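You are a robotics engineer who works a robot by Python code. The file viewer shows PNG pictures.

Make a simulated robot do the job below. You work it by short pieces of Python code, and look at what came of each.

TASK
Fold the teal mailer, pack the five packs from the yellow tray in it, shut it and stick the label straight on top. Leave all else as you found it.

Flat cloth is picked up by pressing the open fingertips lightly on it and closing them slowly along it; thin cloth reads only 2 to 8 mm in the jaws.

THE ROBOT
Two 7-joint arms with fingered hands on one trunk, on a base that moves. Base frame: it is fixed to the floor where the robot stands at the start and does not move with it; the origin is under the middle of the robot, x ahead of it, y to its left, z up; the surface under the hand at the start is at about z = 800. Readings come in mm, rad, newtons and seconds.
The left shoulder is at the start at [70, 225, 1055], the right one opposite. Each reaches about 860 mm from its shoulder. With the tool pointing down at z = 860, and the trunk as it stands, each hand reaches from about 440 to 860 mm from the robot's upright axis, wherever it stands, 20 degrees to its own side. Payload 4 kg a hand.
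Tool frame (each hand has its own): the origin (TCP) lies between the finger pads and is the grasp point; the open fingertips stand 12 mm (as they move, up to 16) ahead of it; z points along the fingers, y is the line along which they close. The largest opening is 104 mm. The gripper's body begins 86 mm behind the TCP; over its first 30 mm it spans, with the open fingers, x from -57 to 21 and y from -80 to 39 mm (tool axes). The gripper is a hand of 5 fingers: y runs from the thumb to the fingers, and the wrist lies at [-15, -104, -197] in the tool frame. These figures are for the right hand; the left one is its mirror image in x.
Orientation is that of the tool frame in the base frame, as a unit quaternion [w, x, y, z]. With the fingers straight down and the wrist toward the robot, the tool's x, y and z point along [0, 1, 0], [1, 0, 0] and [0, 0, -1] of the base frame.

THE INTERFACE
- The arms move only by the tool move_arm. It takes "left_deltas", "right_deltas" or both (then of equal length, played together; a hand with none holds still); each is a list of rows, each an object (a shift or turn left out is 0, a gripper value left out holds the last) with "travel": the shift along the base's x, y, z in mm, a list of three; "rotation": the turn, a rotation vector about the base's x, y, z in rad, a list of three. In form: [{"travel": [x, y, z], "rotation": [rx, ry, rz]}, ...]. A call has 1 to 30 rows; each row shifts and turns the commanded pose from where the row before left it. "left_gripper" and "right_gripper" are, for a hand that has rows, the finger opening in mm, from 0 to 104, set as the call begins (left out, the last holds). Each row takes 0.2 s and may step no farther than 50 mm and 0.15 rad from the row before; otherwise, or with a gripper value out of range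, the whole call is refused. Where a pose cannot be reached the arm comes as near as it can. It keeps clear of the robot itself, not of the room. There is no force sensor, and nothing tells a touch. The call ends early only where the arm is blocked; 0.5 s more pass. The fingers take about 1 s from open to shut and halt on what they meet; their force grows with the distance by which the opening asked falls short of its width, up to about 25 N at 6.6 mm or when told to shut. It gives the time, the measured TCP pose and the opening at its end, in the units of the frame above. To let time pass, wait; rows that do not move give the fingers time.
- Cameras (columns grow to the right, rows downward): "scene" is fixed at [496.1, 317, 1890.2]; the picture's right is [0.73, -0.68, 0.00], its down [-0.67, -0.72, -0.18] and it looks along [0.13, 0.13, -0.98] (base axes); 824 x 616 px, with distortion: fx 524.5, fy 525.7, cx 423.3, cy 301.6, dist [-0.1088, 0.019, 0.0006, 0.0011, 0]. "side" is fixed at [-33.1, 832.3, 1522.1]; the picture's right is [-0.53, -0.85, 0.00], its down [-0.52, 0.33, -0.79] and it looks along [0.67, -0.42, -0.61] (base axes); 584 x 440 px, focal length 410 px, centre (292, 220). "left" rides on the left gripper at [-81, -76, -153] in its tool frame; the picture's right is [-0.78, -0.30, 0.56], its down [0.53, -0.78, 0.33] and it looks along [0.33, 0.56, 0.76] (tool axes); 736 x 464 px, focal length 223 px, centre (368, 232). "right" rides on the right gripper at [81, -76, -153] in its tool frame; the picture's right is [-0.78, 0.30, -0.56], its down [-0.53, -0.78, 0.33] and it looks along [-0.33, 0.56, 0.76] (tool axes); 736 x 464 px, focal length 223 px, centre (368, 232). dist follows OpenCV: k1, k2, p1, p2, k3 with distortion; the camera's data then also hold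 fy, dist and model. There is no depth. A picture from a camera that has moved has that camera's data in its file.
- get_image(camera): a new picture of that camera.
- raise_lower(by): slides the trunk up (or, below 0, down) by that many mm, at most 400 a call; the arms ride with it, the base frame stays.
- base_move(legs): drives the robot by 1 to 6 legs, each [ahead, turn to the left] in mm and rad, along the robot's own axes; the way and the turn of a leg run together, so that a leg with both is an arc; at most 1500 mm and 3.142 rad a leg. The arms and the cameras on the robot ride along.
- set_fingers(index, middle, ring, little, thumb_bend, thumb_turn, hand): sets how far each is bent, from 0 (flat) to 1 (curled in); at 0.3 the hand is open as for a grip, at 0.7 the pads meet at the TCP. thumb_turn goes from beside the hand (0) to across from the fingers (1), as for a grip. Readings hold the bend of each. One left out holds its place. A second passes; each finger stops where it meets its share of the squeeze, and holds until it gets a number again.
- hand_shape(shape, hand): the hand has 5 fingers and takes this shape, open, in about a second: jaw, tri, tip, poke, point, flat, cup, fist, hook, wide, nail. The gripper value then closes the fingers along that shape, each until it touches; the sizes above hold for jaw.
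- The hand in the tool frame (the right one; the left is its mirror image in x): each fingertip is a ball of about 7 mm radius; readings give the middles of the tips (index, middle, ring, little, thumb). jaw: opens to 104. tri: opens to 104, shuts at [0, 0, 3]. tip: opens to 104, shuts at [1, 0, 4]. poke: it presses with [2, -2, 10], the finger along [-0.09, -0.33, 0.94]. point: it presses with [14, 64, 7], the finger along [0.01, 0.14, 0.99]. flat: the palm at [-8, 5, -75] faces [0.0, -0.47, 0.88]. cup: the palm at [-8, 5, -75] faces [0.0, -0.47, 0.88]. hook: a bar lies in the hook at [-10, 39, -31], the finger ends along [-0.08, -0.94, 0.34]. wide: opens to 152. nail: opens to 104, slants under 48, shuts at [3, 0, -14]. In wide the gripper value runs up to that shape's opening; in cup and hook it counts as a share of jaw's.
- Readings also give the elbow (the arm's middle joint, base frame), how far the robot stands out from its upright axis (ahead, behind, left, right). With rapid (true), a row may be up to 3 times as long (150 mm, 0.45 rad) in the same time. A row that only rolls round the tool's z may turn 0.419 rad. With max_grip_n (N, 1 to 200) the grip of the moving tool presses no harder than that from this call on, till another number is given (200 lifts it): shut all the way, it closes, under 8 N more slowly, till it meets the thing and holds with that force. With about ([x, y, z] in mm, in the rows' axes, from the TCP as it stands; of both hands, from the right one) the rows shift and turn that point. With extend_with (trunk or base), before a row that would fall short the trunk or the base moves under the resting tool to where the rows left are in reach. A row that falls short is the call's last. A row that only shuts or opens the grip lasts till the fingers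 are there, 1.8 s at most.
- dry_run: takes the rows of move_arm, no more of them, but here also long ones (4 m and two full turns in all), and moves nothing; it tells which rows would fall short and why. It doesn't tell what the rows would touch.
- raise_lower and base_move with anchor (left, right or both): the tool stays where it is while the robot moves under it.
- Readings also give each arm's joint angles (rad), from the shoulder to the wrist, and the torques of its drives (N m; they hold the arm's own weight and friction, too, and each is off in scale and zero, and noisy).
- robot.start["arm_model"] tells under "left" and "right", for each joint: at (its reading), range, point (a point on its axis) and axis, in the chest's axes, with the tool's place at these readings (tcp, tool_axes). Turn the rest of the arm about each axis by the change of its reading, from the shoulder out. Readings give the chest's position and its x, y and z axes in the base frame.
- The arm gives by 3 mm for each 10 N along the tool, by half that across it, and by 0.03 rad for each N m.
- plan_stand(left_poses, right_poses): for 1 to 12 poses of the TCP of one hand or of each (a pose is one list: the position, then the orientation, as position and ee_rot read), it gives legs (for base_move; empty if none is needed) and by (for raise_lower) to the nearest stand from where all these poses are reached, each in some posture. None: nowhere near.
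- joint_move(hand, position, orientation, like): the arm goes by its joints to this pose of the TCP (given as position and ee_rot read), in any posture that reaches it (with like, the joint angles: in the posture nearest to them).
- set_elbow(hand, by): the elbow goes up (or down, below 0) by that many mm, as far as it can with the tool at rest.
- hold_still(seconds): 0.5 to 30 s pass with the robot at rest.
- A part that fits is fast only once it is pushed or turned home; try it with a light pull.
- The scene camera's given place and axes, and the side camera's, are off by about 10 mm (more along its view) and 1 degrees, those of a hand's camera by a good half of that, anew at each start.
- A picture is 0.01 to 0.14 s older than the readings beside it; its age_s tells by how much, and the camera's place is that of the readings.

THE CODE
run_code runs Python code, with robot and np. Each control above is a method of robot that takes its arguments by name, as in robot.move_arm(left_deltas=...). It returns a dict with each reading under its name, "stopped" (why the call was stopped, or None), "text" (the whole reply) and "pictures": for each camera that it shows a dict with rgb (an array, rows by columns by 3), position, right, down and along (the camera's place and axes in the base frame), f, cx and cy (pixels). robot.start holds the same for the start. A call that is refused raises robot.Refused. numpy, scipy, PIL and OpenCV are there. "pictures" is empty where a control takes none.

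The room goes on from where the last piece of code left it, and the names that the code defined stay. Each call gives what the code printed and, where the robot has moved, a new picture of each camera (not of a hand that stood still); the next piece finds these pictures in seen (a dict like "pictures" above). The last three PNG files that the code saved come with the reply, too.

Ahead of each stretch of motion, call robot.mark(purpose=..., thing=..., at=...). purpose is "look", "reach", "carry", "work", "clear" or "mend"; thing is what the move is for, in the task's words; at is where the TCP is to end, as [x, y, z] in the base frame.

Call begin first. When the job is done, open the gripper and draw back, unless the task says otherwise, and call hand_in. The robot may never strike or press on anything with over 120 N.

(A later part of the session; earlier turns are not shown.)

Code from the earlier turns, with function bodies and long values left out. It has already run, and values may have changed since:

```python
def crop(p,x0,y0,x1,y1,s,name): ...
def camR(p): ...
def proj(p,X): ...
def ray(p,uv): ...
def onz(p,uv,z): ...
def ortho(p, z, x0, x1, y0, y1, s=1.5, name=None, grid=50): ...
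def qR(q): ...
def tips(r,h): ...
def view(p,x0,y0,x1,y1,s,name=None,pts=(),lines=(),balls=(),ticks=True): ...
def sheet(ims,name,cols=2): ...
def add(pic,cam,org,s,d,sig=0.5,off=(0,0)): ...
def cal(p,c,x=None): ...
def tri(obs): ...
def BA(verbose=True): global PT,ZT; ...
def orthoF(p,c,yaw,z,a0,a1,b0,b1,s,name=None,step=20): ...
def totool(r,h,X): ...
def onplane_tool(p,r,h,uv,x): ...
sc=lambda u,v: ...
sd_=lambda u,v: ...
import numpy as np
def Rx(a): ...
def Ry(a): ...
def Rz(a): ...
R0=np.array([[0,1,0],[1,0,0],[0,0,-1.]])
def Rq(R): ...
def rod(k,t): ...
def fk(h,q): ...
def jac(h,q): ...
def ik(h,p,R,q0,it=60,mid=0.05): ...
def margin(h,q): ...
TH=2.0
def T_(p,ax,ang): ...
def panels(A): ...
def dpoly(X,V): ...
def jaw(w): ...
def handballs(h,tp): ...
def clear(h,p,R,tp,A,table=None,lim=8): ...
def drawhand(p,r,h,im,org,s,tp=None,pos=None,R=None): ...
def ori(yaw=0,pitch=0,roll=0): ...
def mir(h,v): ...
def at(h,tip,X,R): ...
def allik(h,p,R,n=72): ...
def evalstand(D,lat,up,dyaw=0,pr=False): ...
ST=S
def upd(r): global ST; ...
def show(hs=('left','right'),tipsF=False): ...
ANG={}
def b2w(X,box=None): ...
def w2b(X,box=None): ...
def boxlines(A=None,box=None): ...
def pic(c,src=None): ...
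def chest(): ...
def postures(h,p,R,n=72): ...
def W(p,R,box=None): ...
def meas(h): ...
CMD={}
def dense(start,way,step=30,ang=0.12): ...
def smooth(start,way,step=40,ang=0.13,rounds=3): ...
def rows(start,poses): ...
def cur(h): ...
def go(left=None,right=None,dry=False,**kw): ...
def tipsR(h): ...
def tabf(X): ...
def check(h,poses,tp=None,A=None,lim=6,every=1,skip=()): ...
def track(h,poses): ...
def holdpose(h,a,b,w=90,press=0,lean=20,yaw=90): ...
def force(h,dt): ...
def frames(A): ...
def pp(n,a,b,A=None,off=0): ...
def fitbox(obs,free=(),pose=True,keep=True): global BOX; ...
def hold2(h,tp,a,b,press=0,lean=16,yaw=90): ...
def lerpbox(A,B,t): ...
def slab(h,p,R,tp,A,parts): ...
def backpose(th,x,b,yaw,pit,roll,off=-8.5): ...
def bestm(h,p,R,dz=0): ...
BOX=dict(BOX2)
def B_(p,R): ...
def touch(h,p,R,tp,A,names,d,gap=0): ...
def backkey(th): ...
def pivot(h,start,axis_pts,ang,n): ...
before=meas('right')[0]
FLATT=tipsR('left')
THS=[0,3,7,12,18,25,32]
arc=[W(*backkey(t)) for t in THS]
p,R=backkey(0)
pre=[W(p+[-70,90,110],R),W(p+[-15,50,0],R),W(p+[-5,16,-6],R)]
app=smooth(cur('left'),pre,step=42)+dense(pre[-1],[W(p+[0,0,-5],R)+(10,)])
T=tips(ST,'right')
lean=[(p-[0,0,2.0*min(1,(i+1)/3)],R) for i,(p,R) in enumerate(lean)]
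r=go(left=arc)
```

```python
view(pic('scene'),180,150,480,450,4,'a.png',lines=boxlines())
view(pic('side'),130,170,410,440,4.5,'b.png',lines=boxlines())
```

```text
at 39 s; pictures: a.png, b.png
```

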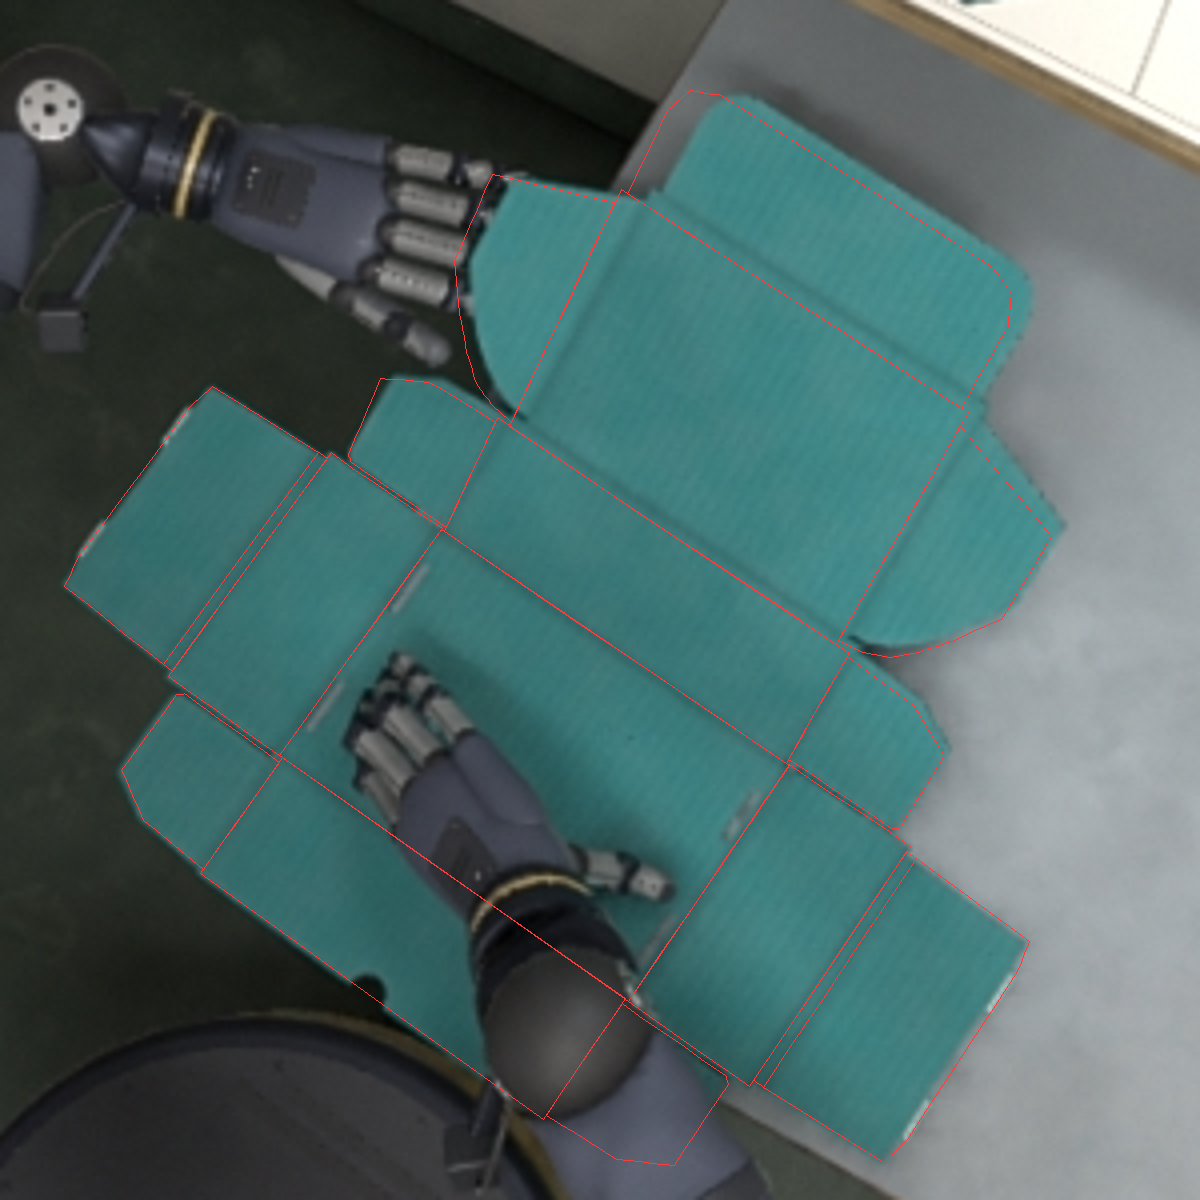

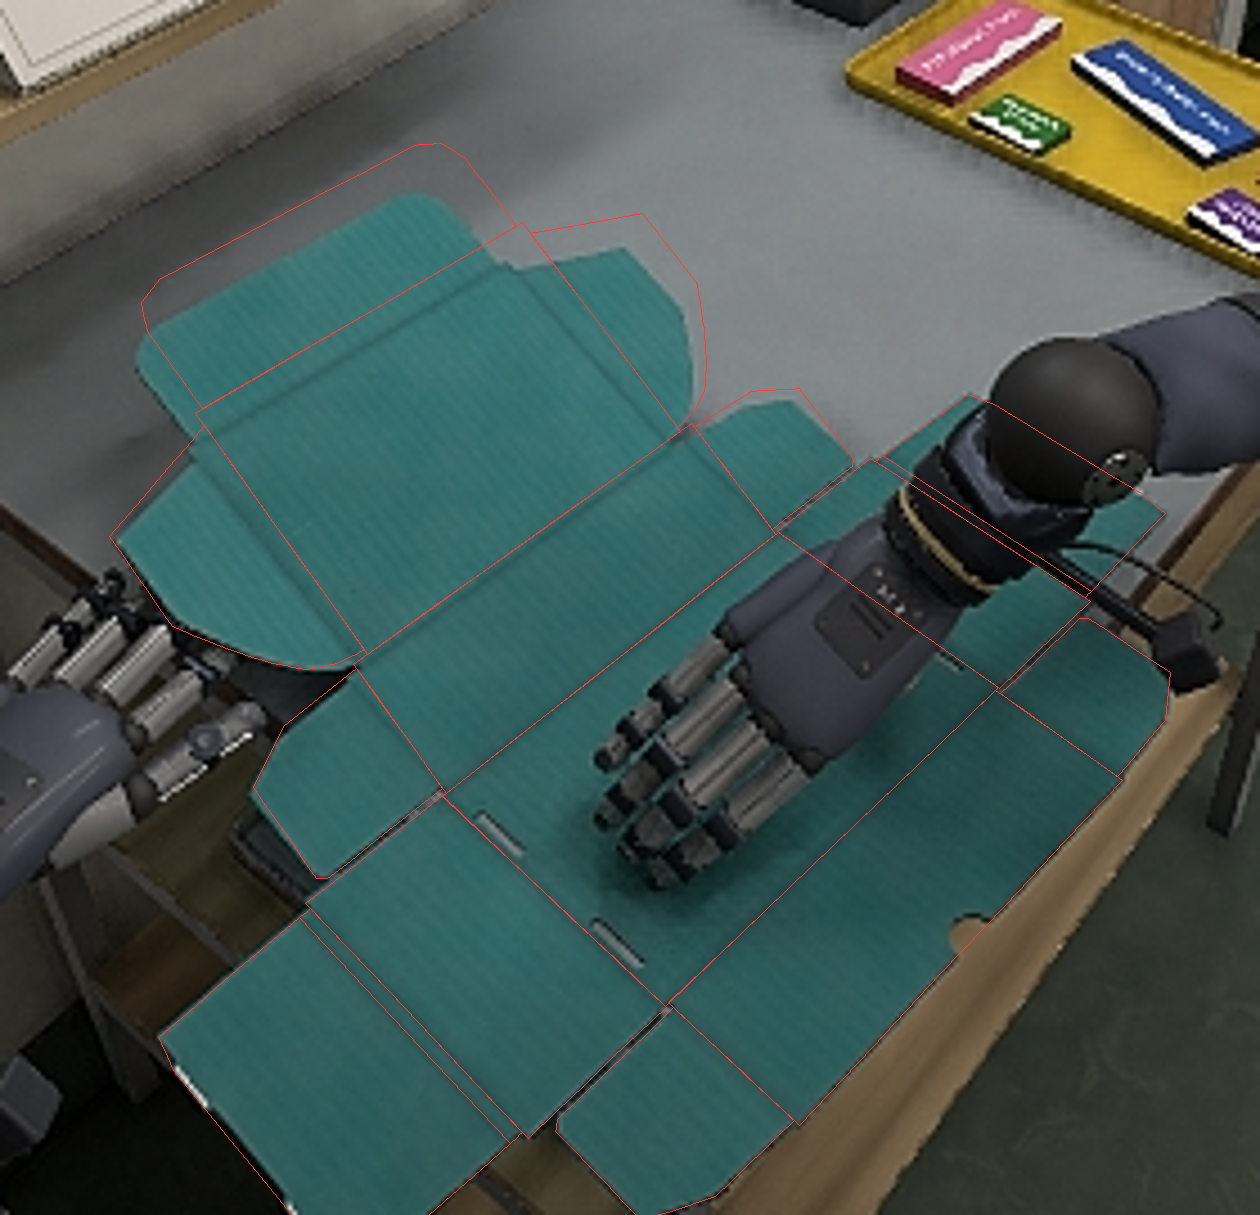

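```python
fitbox([(pic('scene'),(180,150),4,[('floor',38,106.7,410,588),('floor',38,-106.7,743,816),('iL',66,264,212,386),('iL',-66,264,64,585),('iR',66,-264,1029,942),('dL',255,166.5,508,177),('dR',255,-166.5,1066,524),('eBR',126,-177.5,951,746),('lid',284.5,102,654,190),('lid',284.5,-102,989,404)]),
 (pic('side'),(130,170),4.5,[('dL',255,166.5,113,541),('dR',255,-166.5,625,247),('eBR',126,-177.5,792,402),('eBL',126,177.5,254,791),('lid',284.5,102,188,434),('lid',284.5,-102,508,264),('floor',38,106.7,499,835),('floor',-38,106.7,617,944)])],free=('B','lid','dL','dR'))
print(clear('left',*B_(*meas('left')),FLATT,ANG,tabf,10))
```

```text
fit [419.6 554.5 799.8] 13.99 table p,q [104.3 122.5] {'B': 17.9, 'lid': 6.0, 'dL': 19.1, 'dR': -3.0} res [0.5 0.3 0.3 0.3 0.  0.8 0.3 1.  0.7 0.5 0.2 0.1 0.5 1.4 2.6 1.4 0.3 0.1]
[(-5.0, 'f0', 'dL'), (3.6, 'f1', 'dL'), (9.2, 'f2', 'dL')]
at 39 s; pictures: none, as the robot has not moved
```

```python
def inplane(th,ip,tilt,rl):
    """left flat hand behind the wall at angle th: ip = turn of the fingers toward the crease, tilt = tips lead, rl = index side leads"""
    return Ry(-th)@Rz(-90-ip)@Rx(-rl)@Ry(-(40+tilt))@R0
def key2(th,x,b,ip,tilt,rl,names=('lid','B')):
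    A=dict(B=th); R=inplane(th,ip,tilt,rl); p=pp('lid',x,b,A,-8.5)-R@mir('left',FLATT[0]); return p,R
def side(h,p,R,tp,A,n):
    """how far the hand stands through panel n (from its outer side), by part"""
    N,X,r=handballs(h,tp); X=p+X@R.T; V=panels(A)[n]; nr=frames(A)[n][:3,2]; s=(X-V[0])@nr; lat=dpoly(X-s[:,None]*nr,V)+TH/2
    d=np.where(lat<r,s+np.sqrt(np.maximum(r*r-lat*lat,0))+TH/2,-99); return round(float(d.max()),1),str(N[d.argmax()])
c_,Rc_=chest()
for th in(45,70,95,120):
    res=[]
    for ip in(-20,-5,10,25):
      for tilt in(-10,0):
        for rl in(10,25,40):
            p,R=key2(th,150,88,ip,tilt,rl); A=dict(B=th); pw,Rw=W(p,R)
            o=[x for x in postures('left',pw,Rw,24) if x[1][5]<0 and x[1][4]>0]; b=max(o,key=lambda x:x[0]) if o else (-1,np.zeros(7))
            oth=[c for c in clear('left',p,R,FLATT,A,tabf,20) if c[2] in('TABLE','oL','sL','iL')][:1]
            res.append((round(float(b[0]),2),ip,tilt,rl,side('left',p,R,FLATT,A,'eBL'),side('left',p,R,FLATT,A,'dL'),oth,b[1].round(1).tolist()))
    print(th); [print('  ',k) for k in sorted([k for k in res if k[4][0]<12 and k[5][0]<14],key=lambda k:-k[0])[:8]]
```

```text
45
   (0.63, -20, 0, 25, (10.8, 'f0'), (8.0, 'f0'), [(5.5, 'cam', 'iL')], [0.7, 0.3, -0.2, 0.9, 2.0, -1.2, -1.9])
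   (0.46, -5, 0, 10, (6.9, 'f0'), (11.9, 'f0'), [(9.0, 'cam', 'iL')], [0.8, 0.2, -0.0, 0.8, 1.6, -1.5, -2.1])
   (0.39, -5, 0, 25, (9.0, 'th'), (11.1, 'f0'), [(6.4, 'cam', 'iL')], [0.9, 0.2, -0.0, 0.7, 1.6, -1.5, -1.9])
   (-1.0, 10, 0, 10, (1.5, 'th'), (12.1, 'f0'), [], [0.0, 0.0, 0.0, 0.0, 0.0, 0.0, 0.0])
   (-1.0, 10, 0, 25, (9.0, 'th'), (11.1, 'f0'), [], [0.0, 0.0, 0.0, 0.0, 0.0, 0.0, 0.0])
   (-1.0, 25, 0, 10, (1.4, 'th'), (12.1, 'f0'), [], [0.0, 0.0, 0.0, 0.0, 0.0, 0.0, 0.0])
   (-1.0, 25, 0, 25, (8.5, 'th'), (11.1, 'f0'), [], [0.0, 0.0, 0.0, 0.0, 0.0, 0.0, 0.0])
70
   (0.69, -5, 0, 25, (9.0, 'th'), (11.1, 'f0'), [(5.6, 'cam', 'iL')], [0.8, 0.4, -0.5, 1.0, 2.1, -1.2, -2.2])
   (0.67, -20, 0, 25, (10.8, 'f0'), (8.0, 'f0'), [(8.2, 'wrist', 'iL')], [0.6, 0.3, -0.2, 1.0, 2.1, -1.3, -2.3])
   (0.66, 10, 0, 25, (9.0, 'th'), (11.1, 'f0'), [], [1.0, 0.5, -0.7, 1.0, 2.1, -1.3, -2.2])
   (0.64, 10, 0, 10, (1.5, 'th'), (12.1, 'f0'), [], [0.9, 0.4, -0.5, 1.0, 1.9, -1.3, -2.4])
   (0.63, 25, 0, 10, (1.4, 'th'), (12.1, 'f0'), [], [1.2, 0.5, -1.0, 1.0, 2.1, -1.3, -2.4])
   (0.6, 25, 0, 25, (8.5, 'th'), (11.1, 'f0'), [], [1.2, 0.5, -1.0, 0.9, 2.1, -1.3, -2.1])
   (0.57, -5, 0, 10, (6.9, 'f0'), (11.9, 'f0'), [(10.3, 'cam', 'iL')], [0.7, 0.3, -0.2, 1.0, 1.9, -1.3, -2.4])
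95
   (0.84, 25, 0, 25, (8.5, 'th'), (11.1, 'f0'), [], [0.9, 0.6, -0.6, 1.5, 1.7, -1.2, -2.1])
   (0.67, 10, 0, 25, (9.0, 'th'), (11.1, 'f0'), [], [0.7, 0.5, -0.4, 1.4, 1.8, -1.2, -2.3])
   (0.62, 25, 0, 10, (1.4, 'th'), (12.1, 'f0'), [], [0.8, 0.5, -0.4, 1.5, 1.5, -1.3, -2.4])
   (0.51, -5, 0, 25, (9.0, 'th'), (11.1, 'f0'), [(6.9, 'cam', 'iL')], [0.6, 0.2, 0.1, 1.2, 1.7, -1.5, -2.5])
   (0.44, 10, 0, 10, (1.5, 'th'), (12.1, 'f0'), [], [0.7, 0.3, -0.1, 1.4, 1.6, -1.3, -2.6])
   (0.35, -20, 0, 25, (10.8, 'f0'), (8.0, 'f0'), [(6.8, 'wrist', 'iL')], [0.6, 0.1, 0.3, 1.0, 1.7, -1.6, -2.6])
   (0.27, -5, 0, 10, (6.9, 'f0'), (11.9, 'f0'), [(11.1, 'cam', 'iL')], [0.6, 0.0, 0.3, 1.3, 1.5, -1.6, -2.7])
120
   (0.68, 25, 0, 25, (8.5, 'th'), (11.1, 'f0'), [], [0.6, 0.7, -0.5, 1.9, 1.5, -0.9, -2.3])
   (0.39, 25, 0, 10, (1.4, 'th'), (12.1, 'f0'), [], [0.6, 0.7, -0.5, 1.9, 1.6, -0.9, -2.6])
   (0.35, 10, 0, 25, (9.0, 'th'), (11.1, 'f0'), [], [0.5, 0.4, -0.1, 1.7, 1.6, -1.2, -2.7])
   (0.16, -5, 0, 10, (6.9, 'f0'), (11.9, 'f0'), [(11.7, 'cam', 'iL')], [0.6, 0.7, -0.6, 1.4, 2.5, -1.0, 2.8])
   (0.15, -5, 0, 25, (9.0, 'th'), (11.1, 'f0'), [(9.5, 'cam', 'iL')], [0.5, 0.0, 0.3, 1.4, 1.6, -1.6, -2.9])
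   (0.09, -20, 0, 25, (10.8, 'f0'), (8.0, 'f0'), [(4.9, 'wrist', 'iL')], [0.7, 0.5, -0.7, 1.1, 2.7, -1.3, 2.9])
   (0.08, 10, 0, 10, (1.5, 'th'), (12.1, 'f0'), [], [0.5, 0.2, 0.1, 1.7, 1.5, -1.4, -2.9])
at 39 s; pictures: none, as the robot has not moved
```

```python
KB2=[(32,182,118,-22,0,20),(42,170,104,-12,0,18),(55,158,93,0,0,16),(70,150,88,13,0,15),(90,148,88,22,0,17),(110,148,88,25,0,22),(135,148,88,25,0,28)]
def backkey2(th):
    _,x,b,ip,tilt,rl=[np.interp(th,[k[0] for k in KB2],[k[i] for k in KB2]) for i in range(6)]
    p,R=key2(th,x,b,ip,tilt,rl); return p-frames(dict(B=th))['lid'][:3,2]*5,R
THS=[38,46,55,64,73,82,91,99,105,110]
arc=dense(cur('left'),[W(*backkey2(t)) for t in THS],step=40,ang=.149)
print(len(arc)); 
for t in THS:
    p,R=backkey2(t); A=dict(B=t); print(t,(p+R@mir('left',FLATT[0])).round(),side('left',p,R,FLATT,A,'eBL'),side('left',p,R,FLATT,A,'dL'),[c for c in clear('left',p,R,FLATT,A,tabf,20) if c[2] in('TABLE','oL','sL','iL')][:2])
track('left',arc); go(left=arc,dry=True)
```

```text
18
38 [161. 110.  54.] (0.9, 'th') (6.6, 'f0') [(8.4, 'cam', 'iL')]
46 [147. 101.  59.] (0.2, 'th') (6.7, 'f0') [(15.2, 'cam', 'iL')]
55 [132.  93.  64.] (-0.5, 'th') (6.8, 'f0') []
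64 [120.  90.  68.] (-0.8, 'th') (6.8, 'f0') []
73 [108.  88.  71.] (-0.8, 'th') (6.8, 'f0') []
82 [96. 88. 75.] (-0.4, 'th') (6.7, 'f0') []
91 [84. 88. 77.] (0.2, 'th') (6.7, 'f0') []
99 [73. 88. 78.] (1.2, 'th') (6.5, 'f0') []
105 [65. 88. 78.] (1.9, 'th') (6.4, 'f0') []
110 [59. 88. 77.] (2.5, 'th') (6.3, 'f0') []
left end q [ 0.67  0.53 -0.33  1.7   1.47 -1.18 -2.3 ] least margin 0.53 elbow [ 91. 908. 851.]
every row is in reach
left fingertips at the last pose, as now bent (base frame): [[455.0, 653.0, 878.0], [456.0, 634.0, 894.0], [457.0, 633.0, 918.0], [456.0, 648.0, 948.0], [437.0, 702.0, 868.0]]
at 39 s; pictures: scene, side
```

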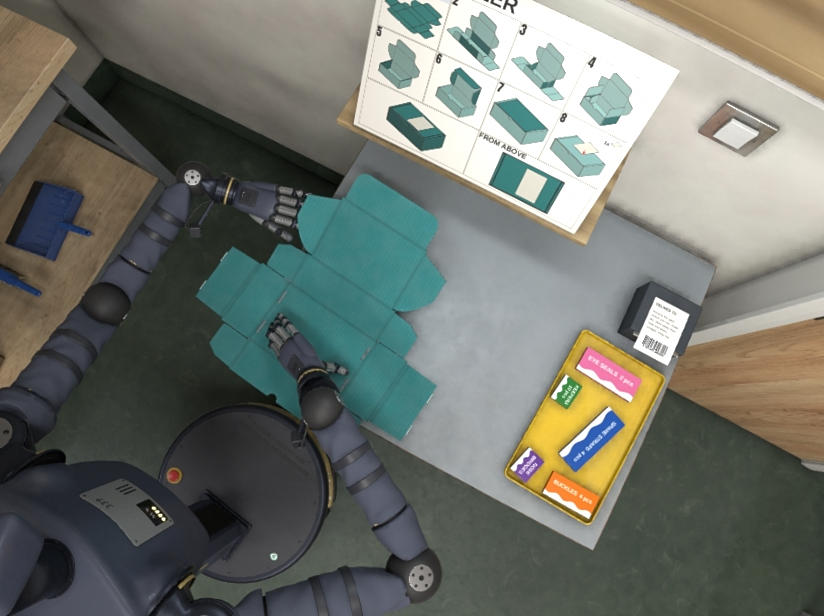

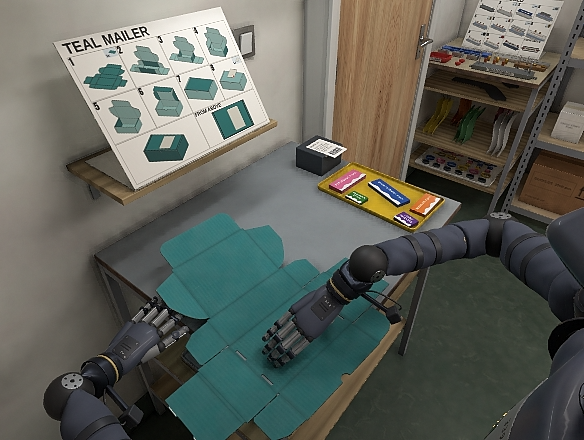

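```python
r=upd(robot.set_fingers(thumb_bend=0.5,thumb_turn=1.0,hand='left')); show(['left'],True)
FL2=tipsR('left')
for t in THS[::2]:
    p,R=backkey2(t); A=dict(B=t); print(t,side('left',p,R,FL2,A,'eBL'),side('left',p,R,FL2,A,'dL'),[c for c in clear('left',p,R,FL2,A,tabf,20) if c[2] in('TABLE','oL','sL','iL') or c[1]=='th'][:3])
```

```text
left [556.6 791.6 774.2] w 90.5 q [ 0.88  0.37 -0.31  0.82  1.64 -1.28 -1.55] tq [19.79  1.87  3.52  6.39  1.37 -0.33 -0.12] elbow [158. 871. 883.]
   fingers [0.01, 0.0, 0.0, 0.0, 0.81, 0.15] [[-11.6, 92.4, -20.9], [10.9, 105.9, -18.7], [33.4, 98.1, -24.5], [54.7, 75.8, -36.9], [-80.9, 20.2, -49.9]]
38 (-6.1, 'th') (6.6, 'f0') [(6.1, 'th', 'eBL'), (8.4, 'cam', 'iL'), (9.9, 'th', 'oL')]
55 (-9.7, 'th') (6.8, 'f0') [(9.7, 'th', 'eBL'), (13.3, 'th', 'oL')]
73 (-10.6, 'th') (6.8, 'f0') [(10.6, 'th', 'eBL')]
91 (-12.9, 'th') (6.7, 'f0') [(9.4, 'th', 'eBL')]
105 (-99.0, 'f0') (6.4, 'f0') [(6.1, 'th', 'eBL')]
at 40 s; pictures: scene, left, side
```

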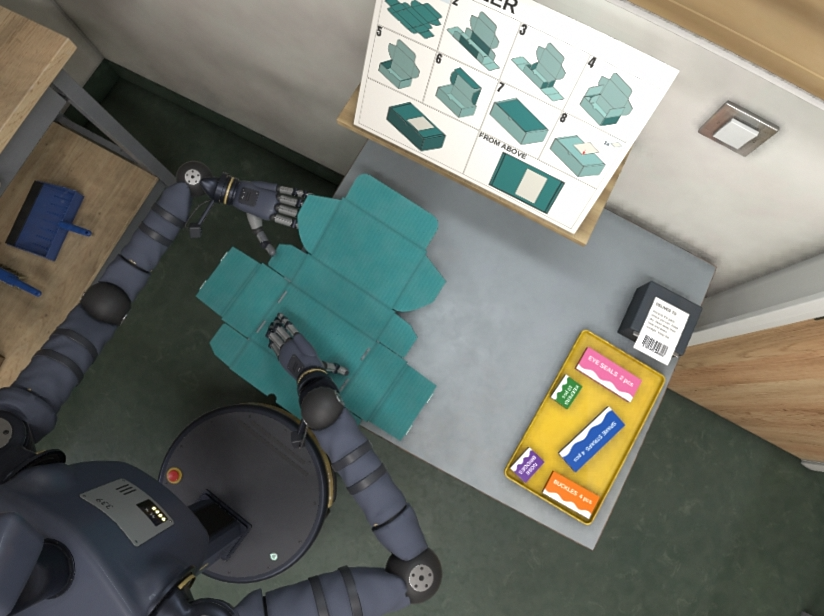

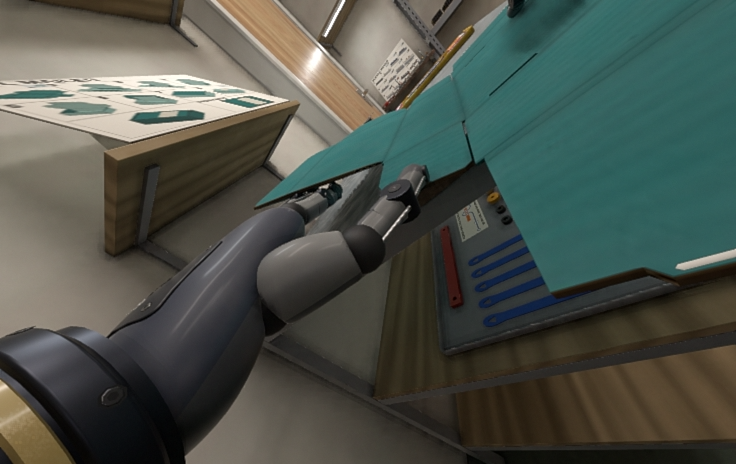

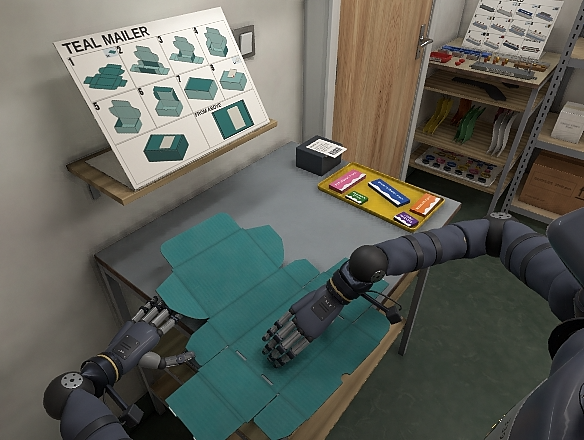

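```python
print(w2b(tips(ST,'left')).round(1))
r=robot.get_image(camera='left'); print(r['text'][:900]); 
if 'left_fingertips' in r: upd(r)
view(cal(r['pictures']['left'],'left'),240,60,540,330,4,'a.png',lines=boxlines(),balls=tips(ST,'left'))
r2=robot.get_image(camera='side'); view(cal(r2['pictures']['side'],'side'),110,280,250,400,8,'b.png',lines=boxlines(),balls=tips(ST,'left'))
```

```text
[[187.  126.   38.2]
 [211.  119.8  47.2]
 [229.4 135.2  51.8]
 [242.7 165.6  54.2]
 [102.4 181.3  12.8]]
taken
at 40 s; pictures: a.png, b.png
```

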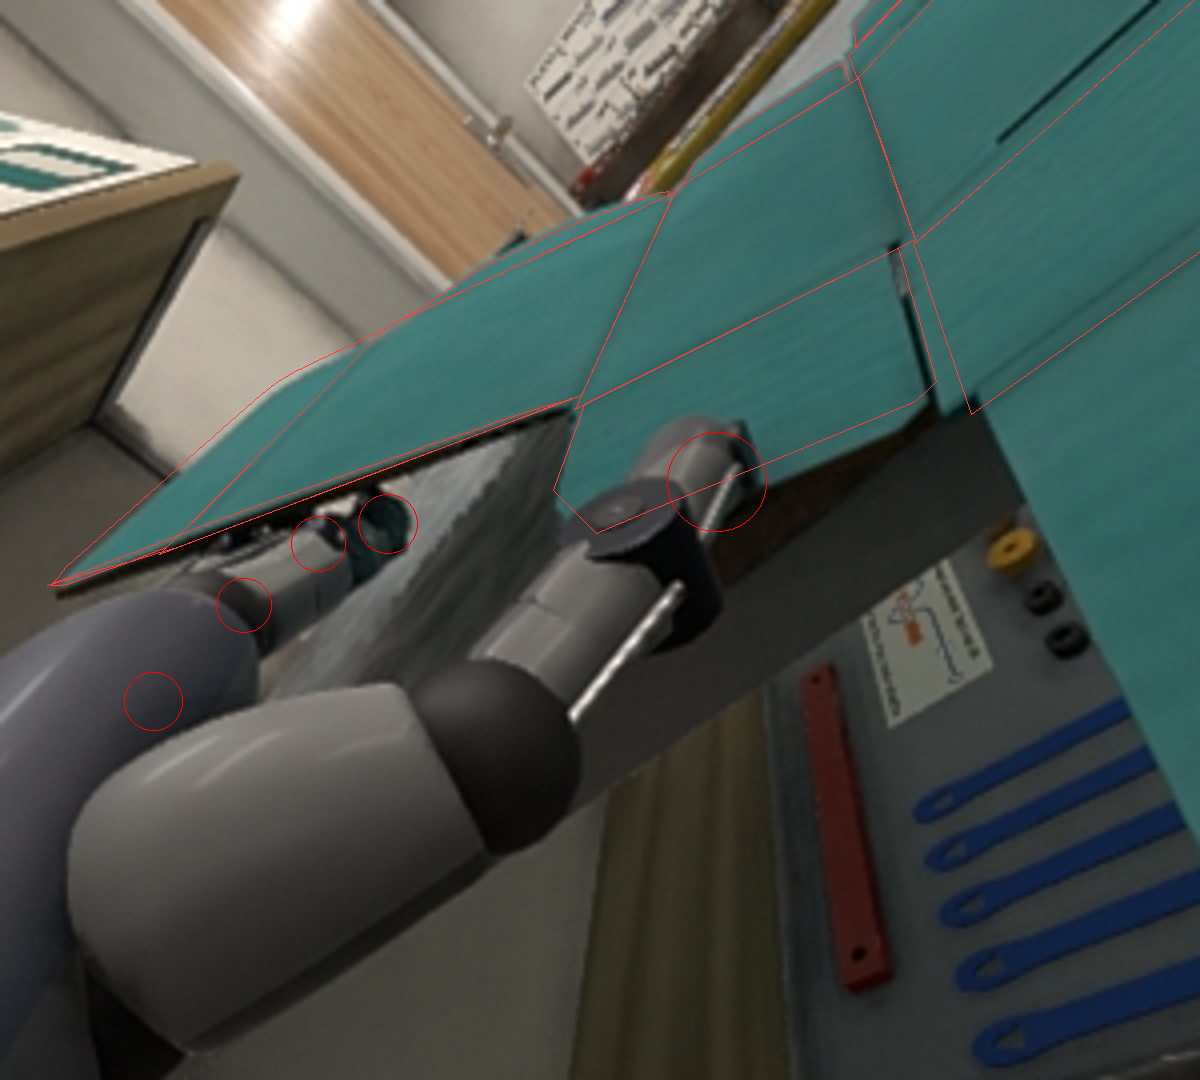

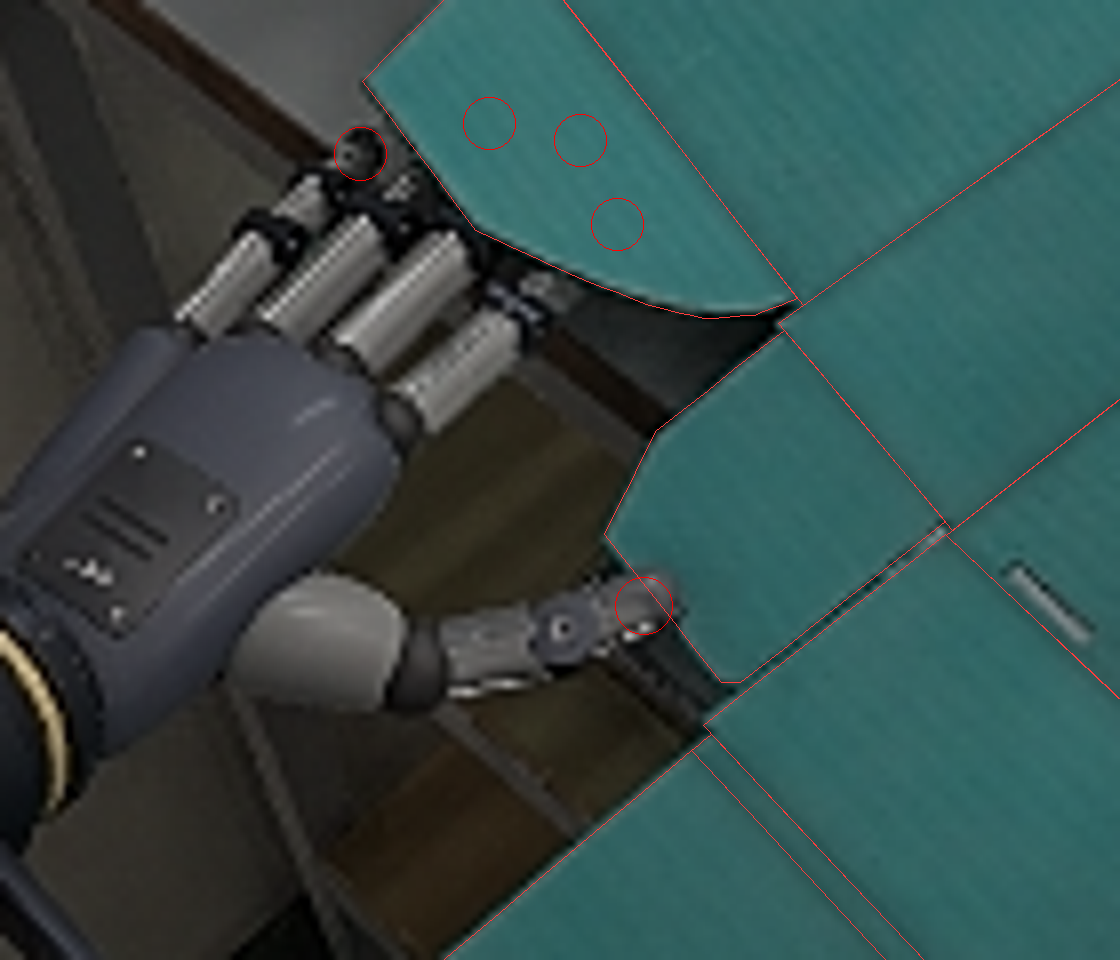

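```python
p0,Ra=cur('left'); v=Rz(BOX['yaw'])@np.array([5,11,3.])
robot.mark(purpose='mend',thing='teal mailer',at=[float(x) for x in p0+v])
r=go(left=[(p0+v,Ra)])
r=upd(robot.set_fingers(thumb_bend=0.5,thumb_turn=1.0,hand='left')); show(['left'],True)
print(w2b(tips(ST,'left')).round(1))
```

```text
left off target [-0.3 -0.9  1.2] turn [ 0.005  0.003 -0.003] w 123.0
left [558.5 802.9 779.6] w 122.0 q [ 0.9   0.38 -0.31  0.78  1.64 -1.3  -1.57] tq [ 2.008e+01  2.960e+00  4.110e+00  6.370e+00  1.450e+00 -1.000e-02
 -3.000e-02] elbow [161. 874. 888.]
   fingers [0.01, 0.0, 0.0, 0.0, 0.39, 0.34] [[-11.0, 93.9, -21.0], [10.0, 106.2, -19.8], [33.4, 98.1, -24.5], [54.7, 75.8, -36.9], [-69.1, -30.3, -18.5]]
[[192.1 135.   44. ]
 [214.1 129.8  53. ]
 [233.7 145.1  56.9]
 [247.1 175.4  59.4]
 [119.7 223.  -32.4]]
at 42 s; pictures: scene, left, side
```

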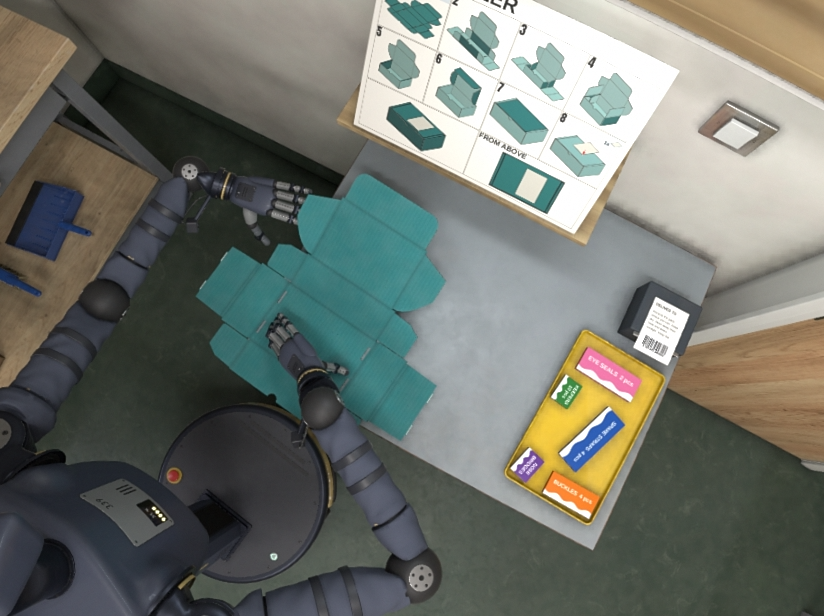

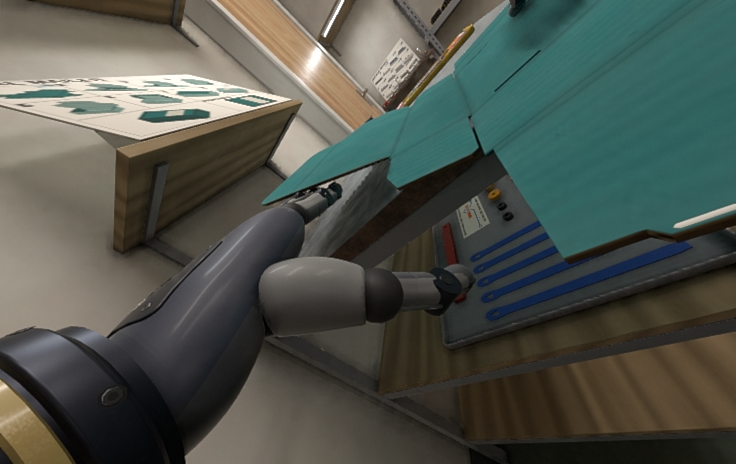

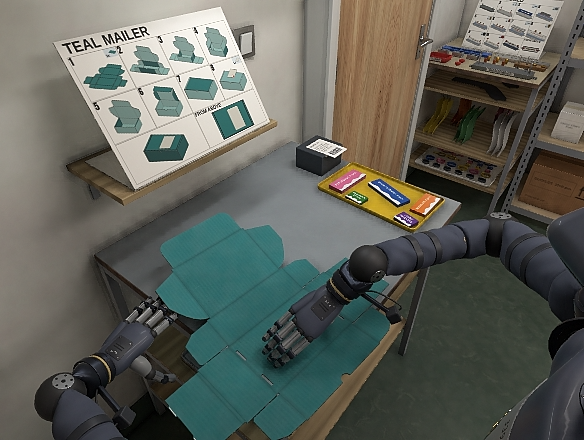

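```python
def tipsnow(h):
    t=robot.dry_run(**{h+'_deltas':[dict(travel=[0,0,0])]})['text']; l=[x for x in t.split('\n') if x.startswith(h+' fingertips')][0]; return np.array(eval(l.split(': ')[1]))
T=tipsnow('left'); print(w2b(T).round(), totool(ST,'left',T).round())
```

```text
[[192. 135.  44.]
 [214. 131.  52.]
 [233. 145.  56.]
 [247. 176.  59.]
 [120. 223. -32.]] [[-11.  94. -21.]
 [ 10. 105. -19.]
 [ 33.  97. -24.]
 [ 55.  75. -37.]
 [-69. -30. -19.]]
at 42 s; pictures: scene, side
```

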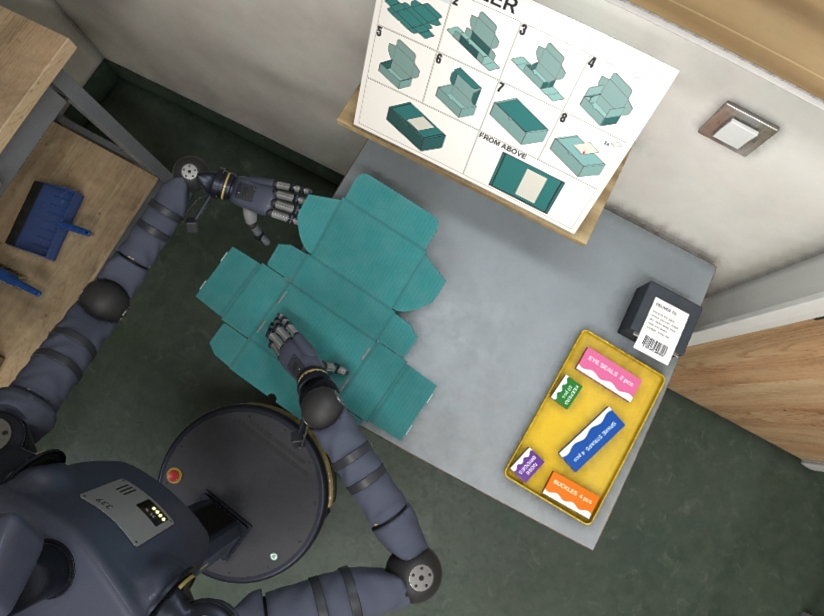

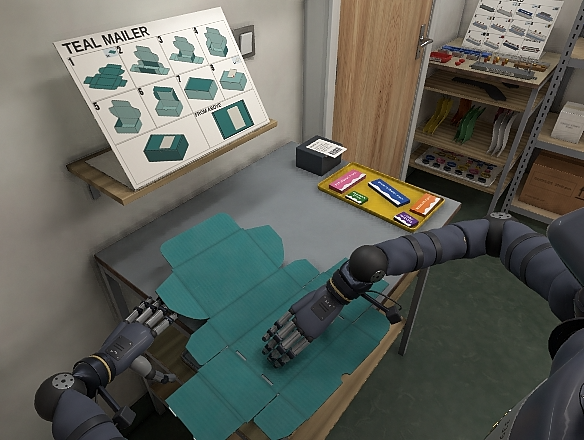

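```python
FL2=tipsR('left')
for tp4 in(FL2[4],[40,-40,-3],[0,-35,3]):
    tp=FL2.copy(); tp[4]=tp4; print(tp4)
    for t in [38,46,55,73,91,105,110,125]:
        p,R=backkey2(t); A=dict(B=t-(10 if t<50 else 3)); print('  ',t,side('left',p,R,tp,A,'eBL'),[c for c in clear('left',p,R,tp,A,tabf,20) if c[1]=='th'][:3])
```

```text
[ 69.1 -30.3 -18.5]
   38 (-59.7, 'th') []
   46 (-64.5, 'th') []
   55 (-99.0, 'f0') []
   73 (-99.0, 'f0') []
   91 (-99.0, 'f0') []
   105 (-99.0, 'f0') []
   110 (-99.0, 'f0') []
   125 (-99.0, 'f0') []
[40, -40, -3]
   38 (-85.1, 'th') []
   46 (-86.6, 'th') []
   55 (-93.4, 'th') []
   73 (-99.0, 'f0') []
   91 (-99.0, 'f0') []
   105 (-99.0, 'f0') []
   110 (-99.0, 'f0') []
   125 (-99.0, 'f0') []
[0, -35, 3]
   38 (-99.0, 'f0') []
   46 (-99.0, 'f0') []
   55 (-99.0, 'f0') []
   73 (-99.0, 'f0') []
   91 (-99.0, 'f0') []
   105 (-99.0, 'f0') []
   110 (-99.0, 'f0') []
   125 (-99.0, 'f0') []
at 42 s; pictures: none, as the robot has not moved
```

```python
THS=[40,48,56,64,73,82,91,99,105,110]
arc=smooth(cur('left'),[W(*backkey2(t)) for t in THS],step=25,ang=.135,rounds=1); print(len(arc))
robot.mark(purpose='work',thing='teal mailer',at=[float(x) for x in arc[-1][0]])
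r=go(left=arc); show(tipsF=True); ANG.update(B=110,lid=0,dL=0,dR=0)
print(w2b(tips(ST,'left')).round(1))
```

```text
13
left off target [-2.8  0.9  2.3] turn [ 0.002 -0.002  0.001] w 120.8
left [503.  728.8 912.4] w 120.8 q [ 0.66  0.52 -0.3   1.72  1.44 -1.21 -2.29] tq [ 1.354e+01  3.510e+00  4.520e+00  4.150e+00  8.700e-01  1.600e-01
 -1.000e-02] elbow [ 90. 902. 844.]
   fingers [0.01, 0.0, 0.0, 0.0, 0.15, 0.81] [[-10.8, 93.4, -21.0], [10.3, 107.2, -20.1], [33.4, 98.1, -24.5], [54.7, 75.8, -36.9], [-39.0, -38.1, 0.3]]
right [408.  543.1 796.2] w 152.0 q [ 1.14  0.74 -1.34  1.99  1.2  -0.83 -0.61] tq [ 7.89  2.63  3.04  2.69 -0.16 -0.53  0.04] elbow [303. 113. 961.]
   wide [0.14, 0.16, 0.13, 0.0, 0.0, 1.0] [[5.6, 83.5, -15.2], [-11.2, 82.8, -13.1], [-28.7, 84.8, -17.3], [-45.4, 77.5, -37.5], [0.0, -84.0, -16.8]]
[[ 55.7  88.5  79.6]
 [ 50.6  68.8  94.5]
 [ 53.1  69.  119.6]
 [ 55.5  84.1 149.1]
 [140.8 194.5  88.4]]
at 45 s; pictures: scene, left, side
```

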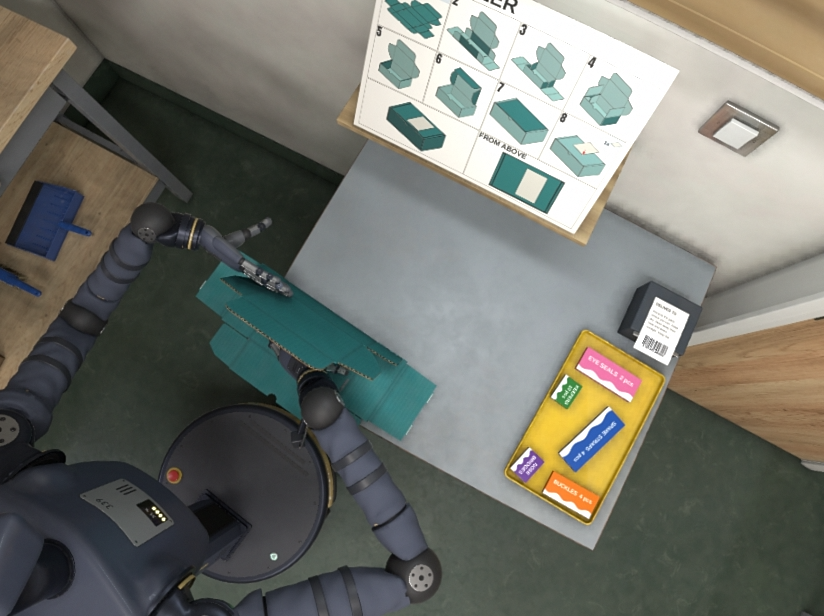

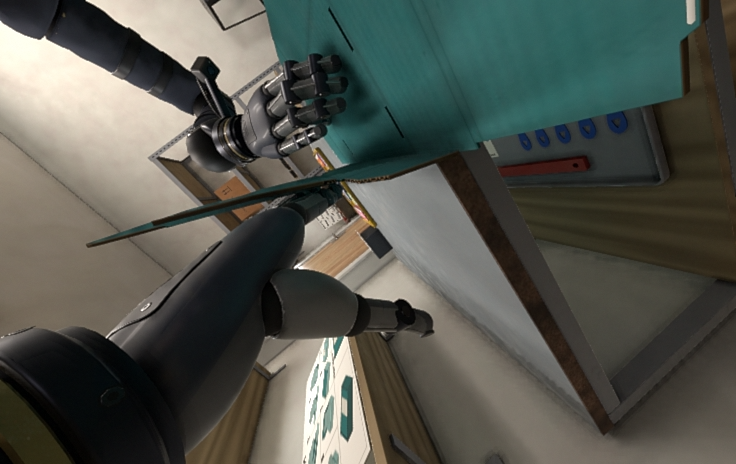

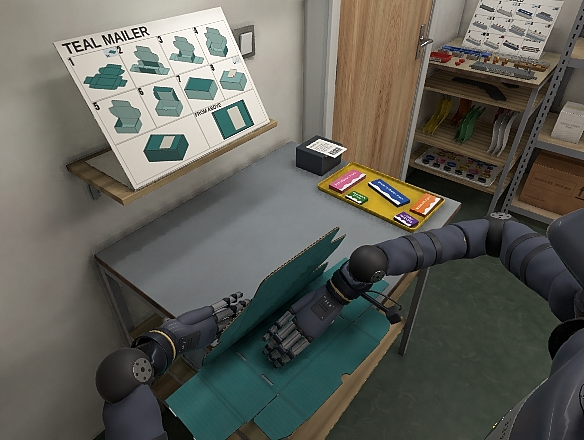

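```python
view(pic('scene'),150,170,450,460,4,'a.png',lines=boxlines())
view(pic('side'),130,170,410,440,4.5,'b.png',lines=boxlines())
```

```text
at 45 s; pictures: a.png, b.png
```

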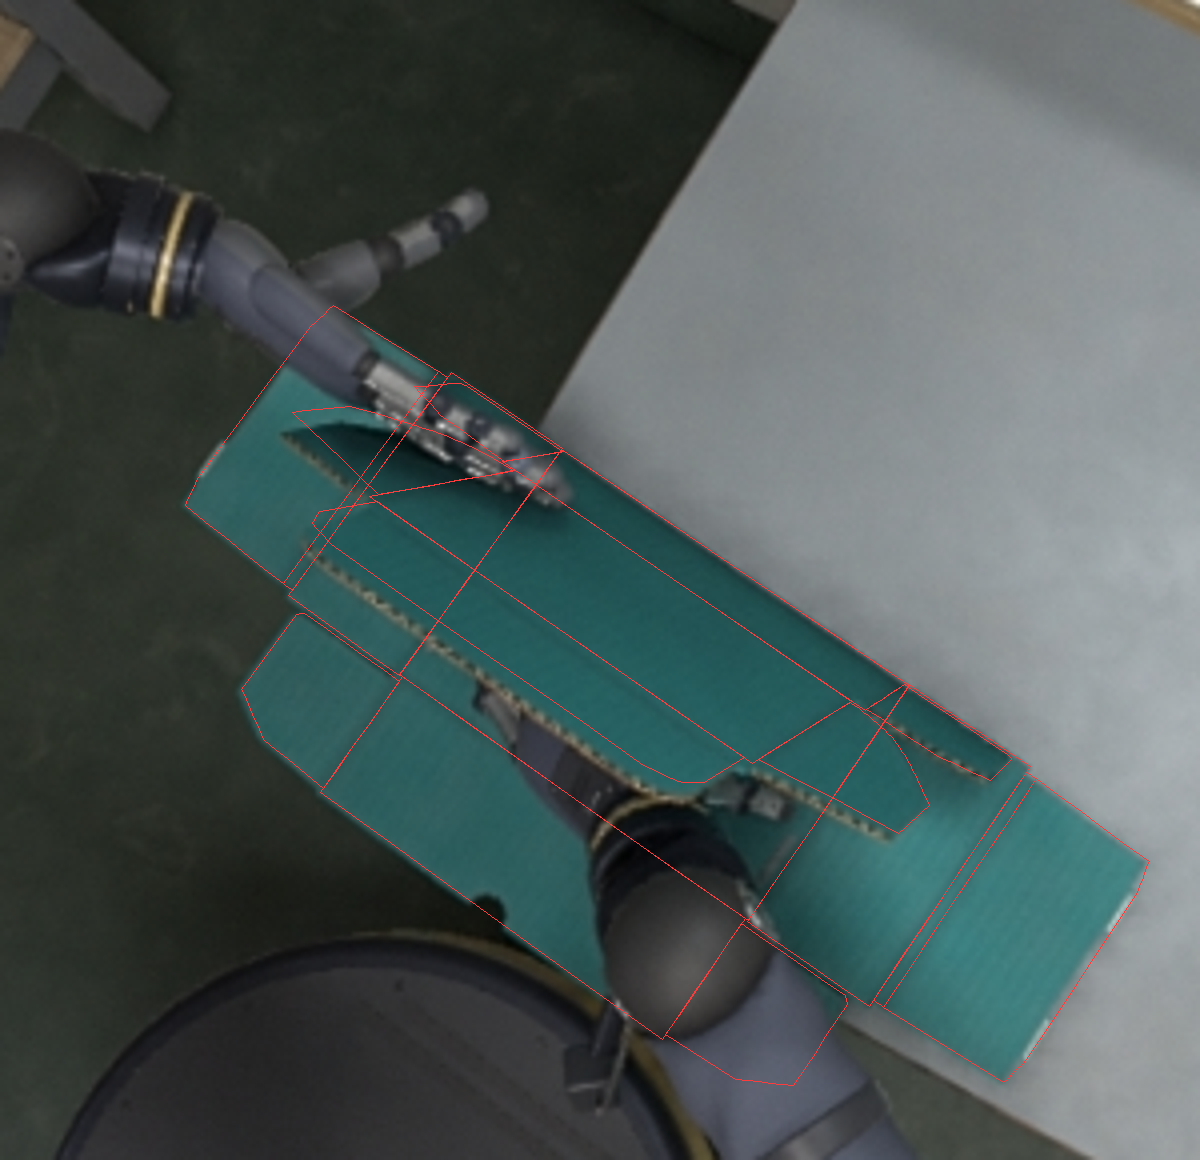

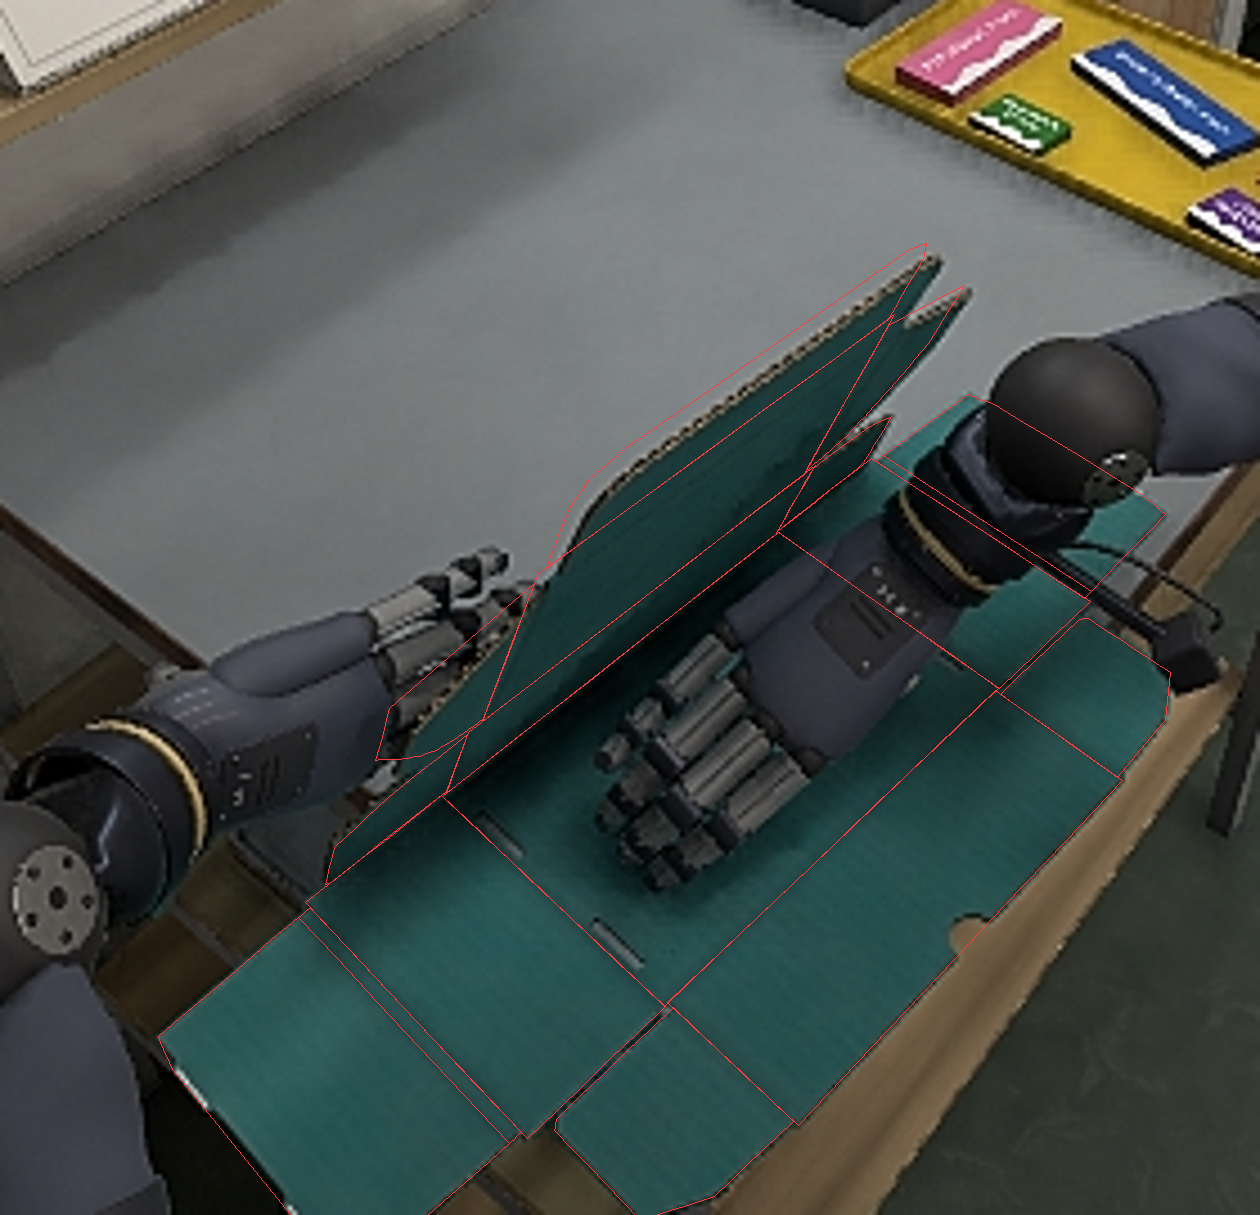

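```python
CMD['left']=(CMD['left'][0]+[-1.2,0.3,1.2],CMD['left'][1])
arc=smooth(cur('left'),[W(*backkey2(t)) for t in(100,90,80,72)],step=20,ang=.13,rounds=1)
robot.mark(purpose='clear',thing='teal mailer',at=[float(x) for x in arc[-1][0]])
r=go(left=arc); print(w2b(tips(ST,'left')).round(1))
```

```text
left off target [ 0.3 -0.2 -0.7] turn [-0.002 -0.001  0.   ] w 131.4
[[108.1  87.1  71.8]
 [112.6  71.7  90.3]
 [127.9  75.1 109.7]
 [145.2  94.8 130.1]
 [216.5 182.4  42.5]]
at 47 s; pictures: scene, left, side
```

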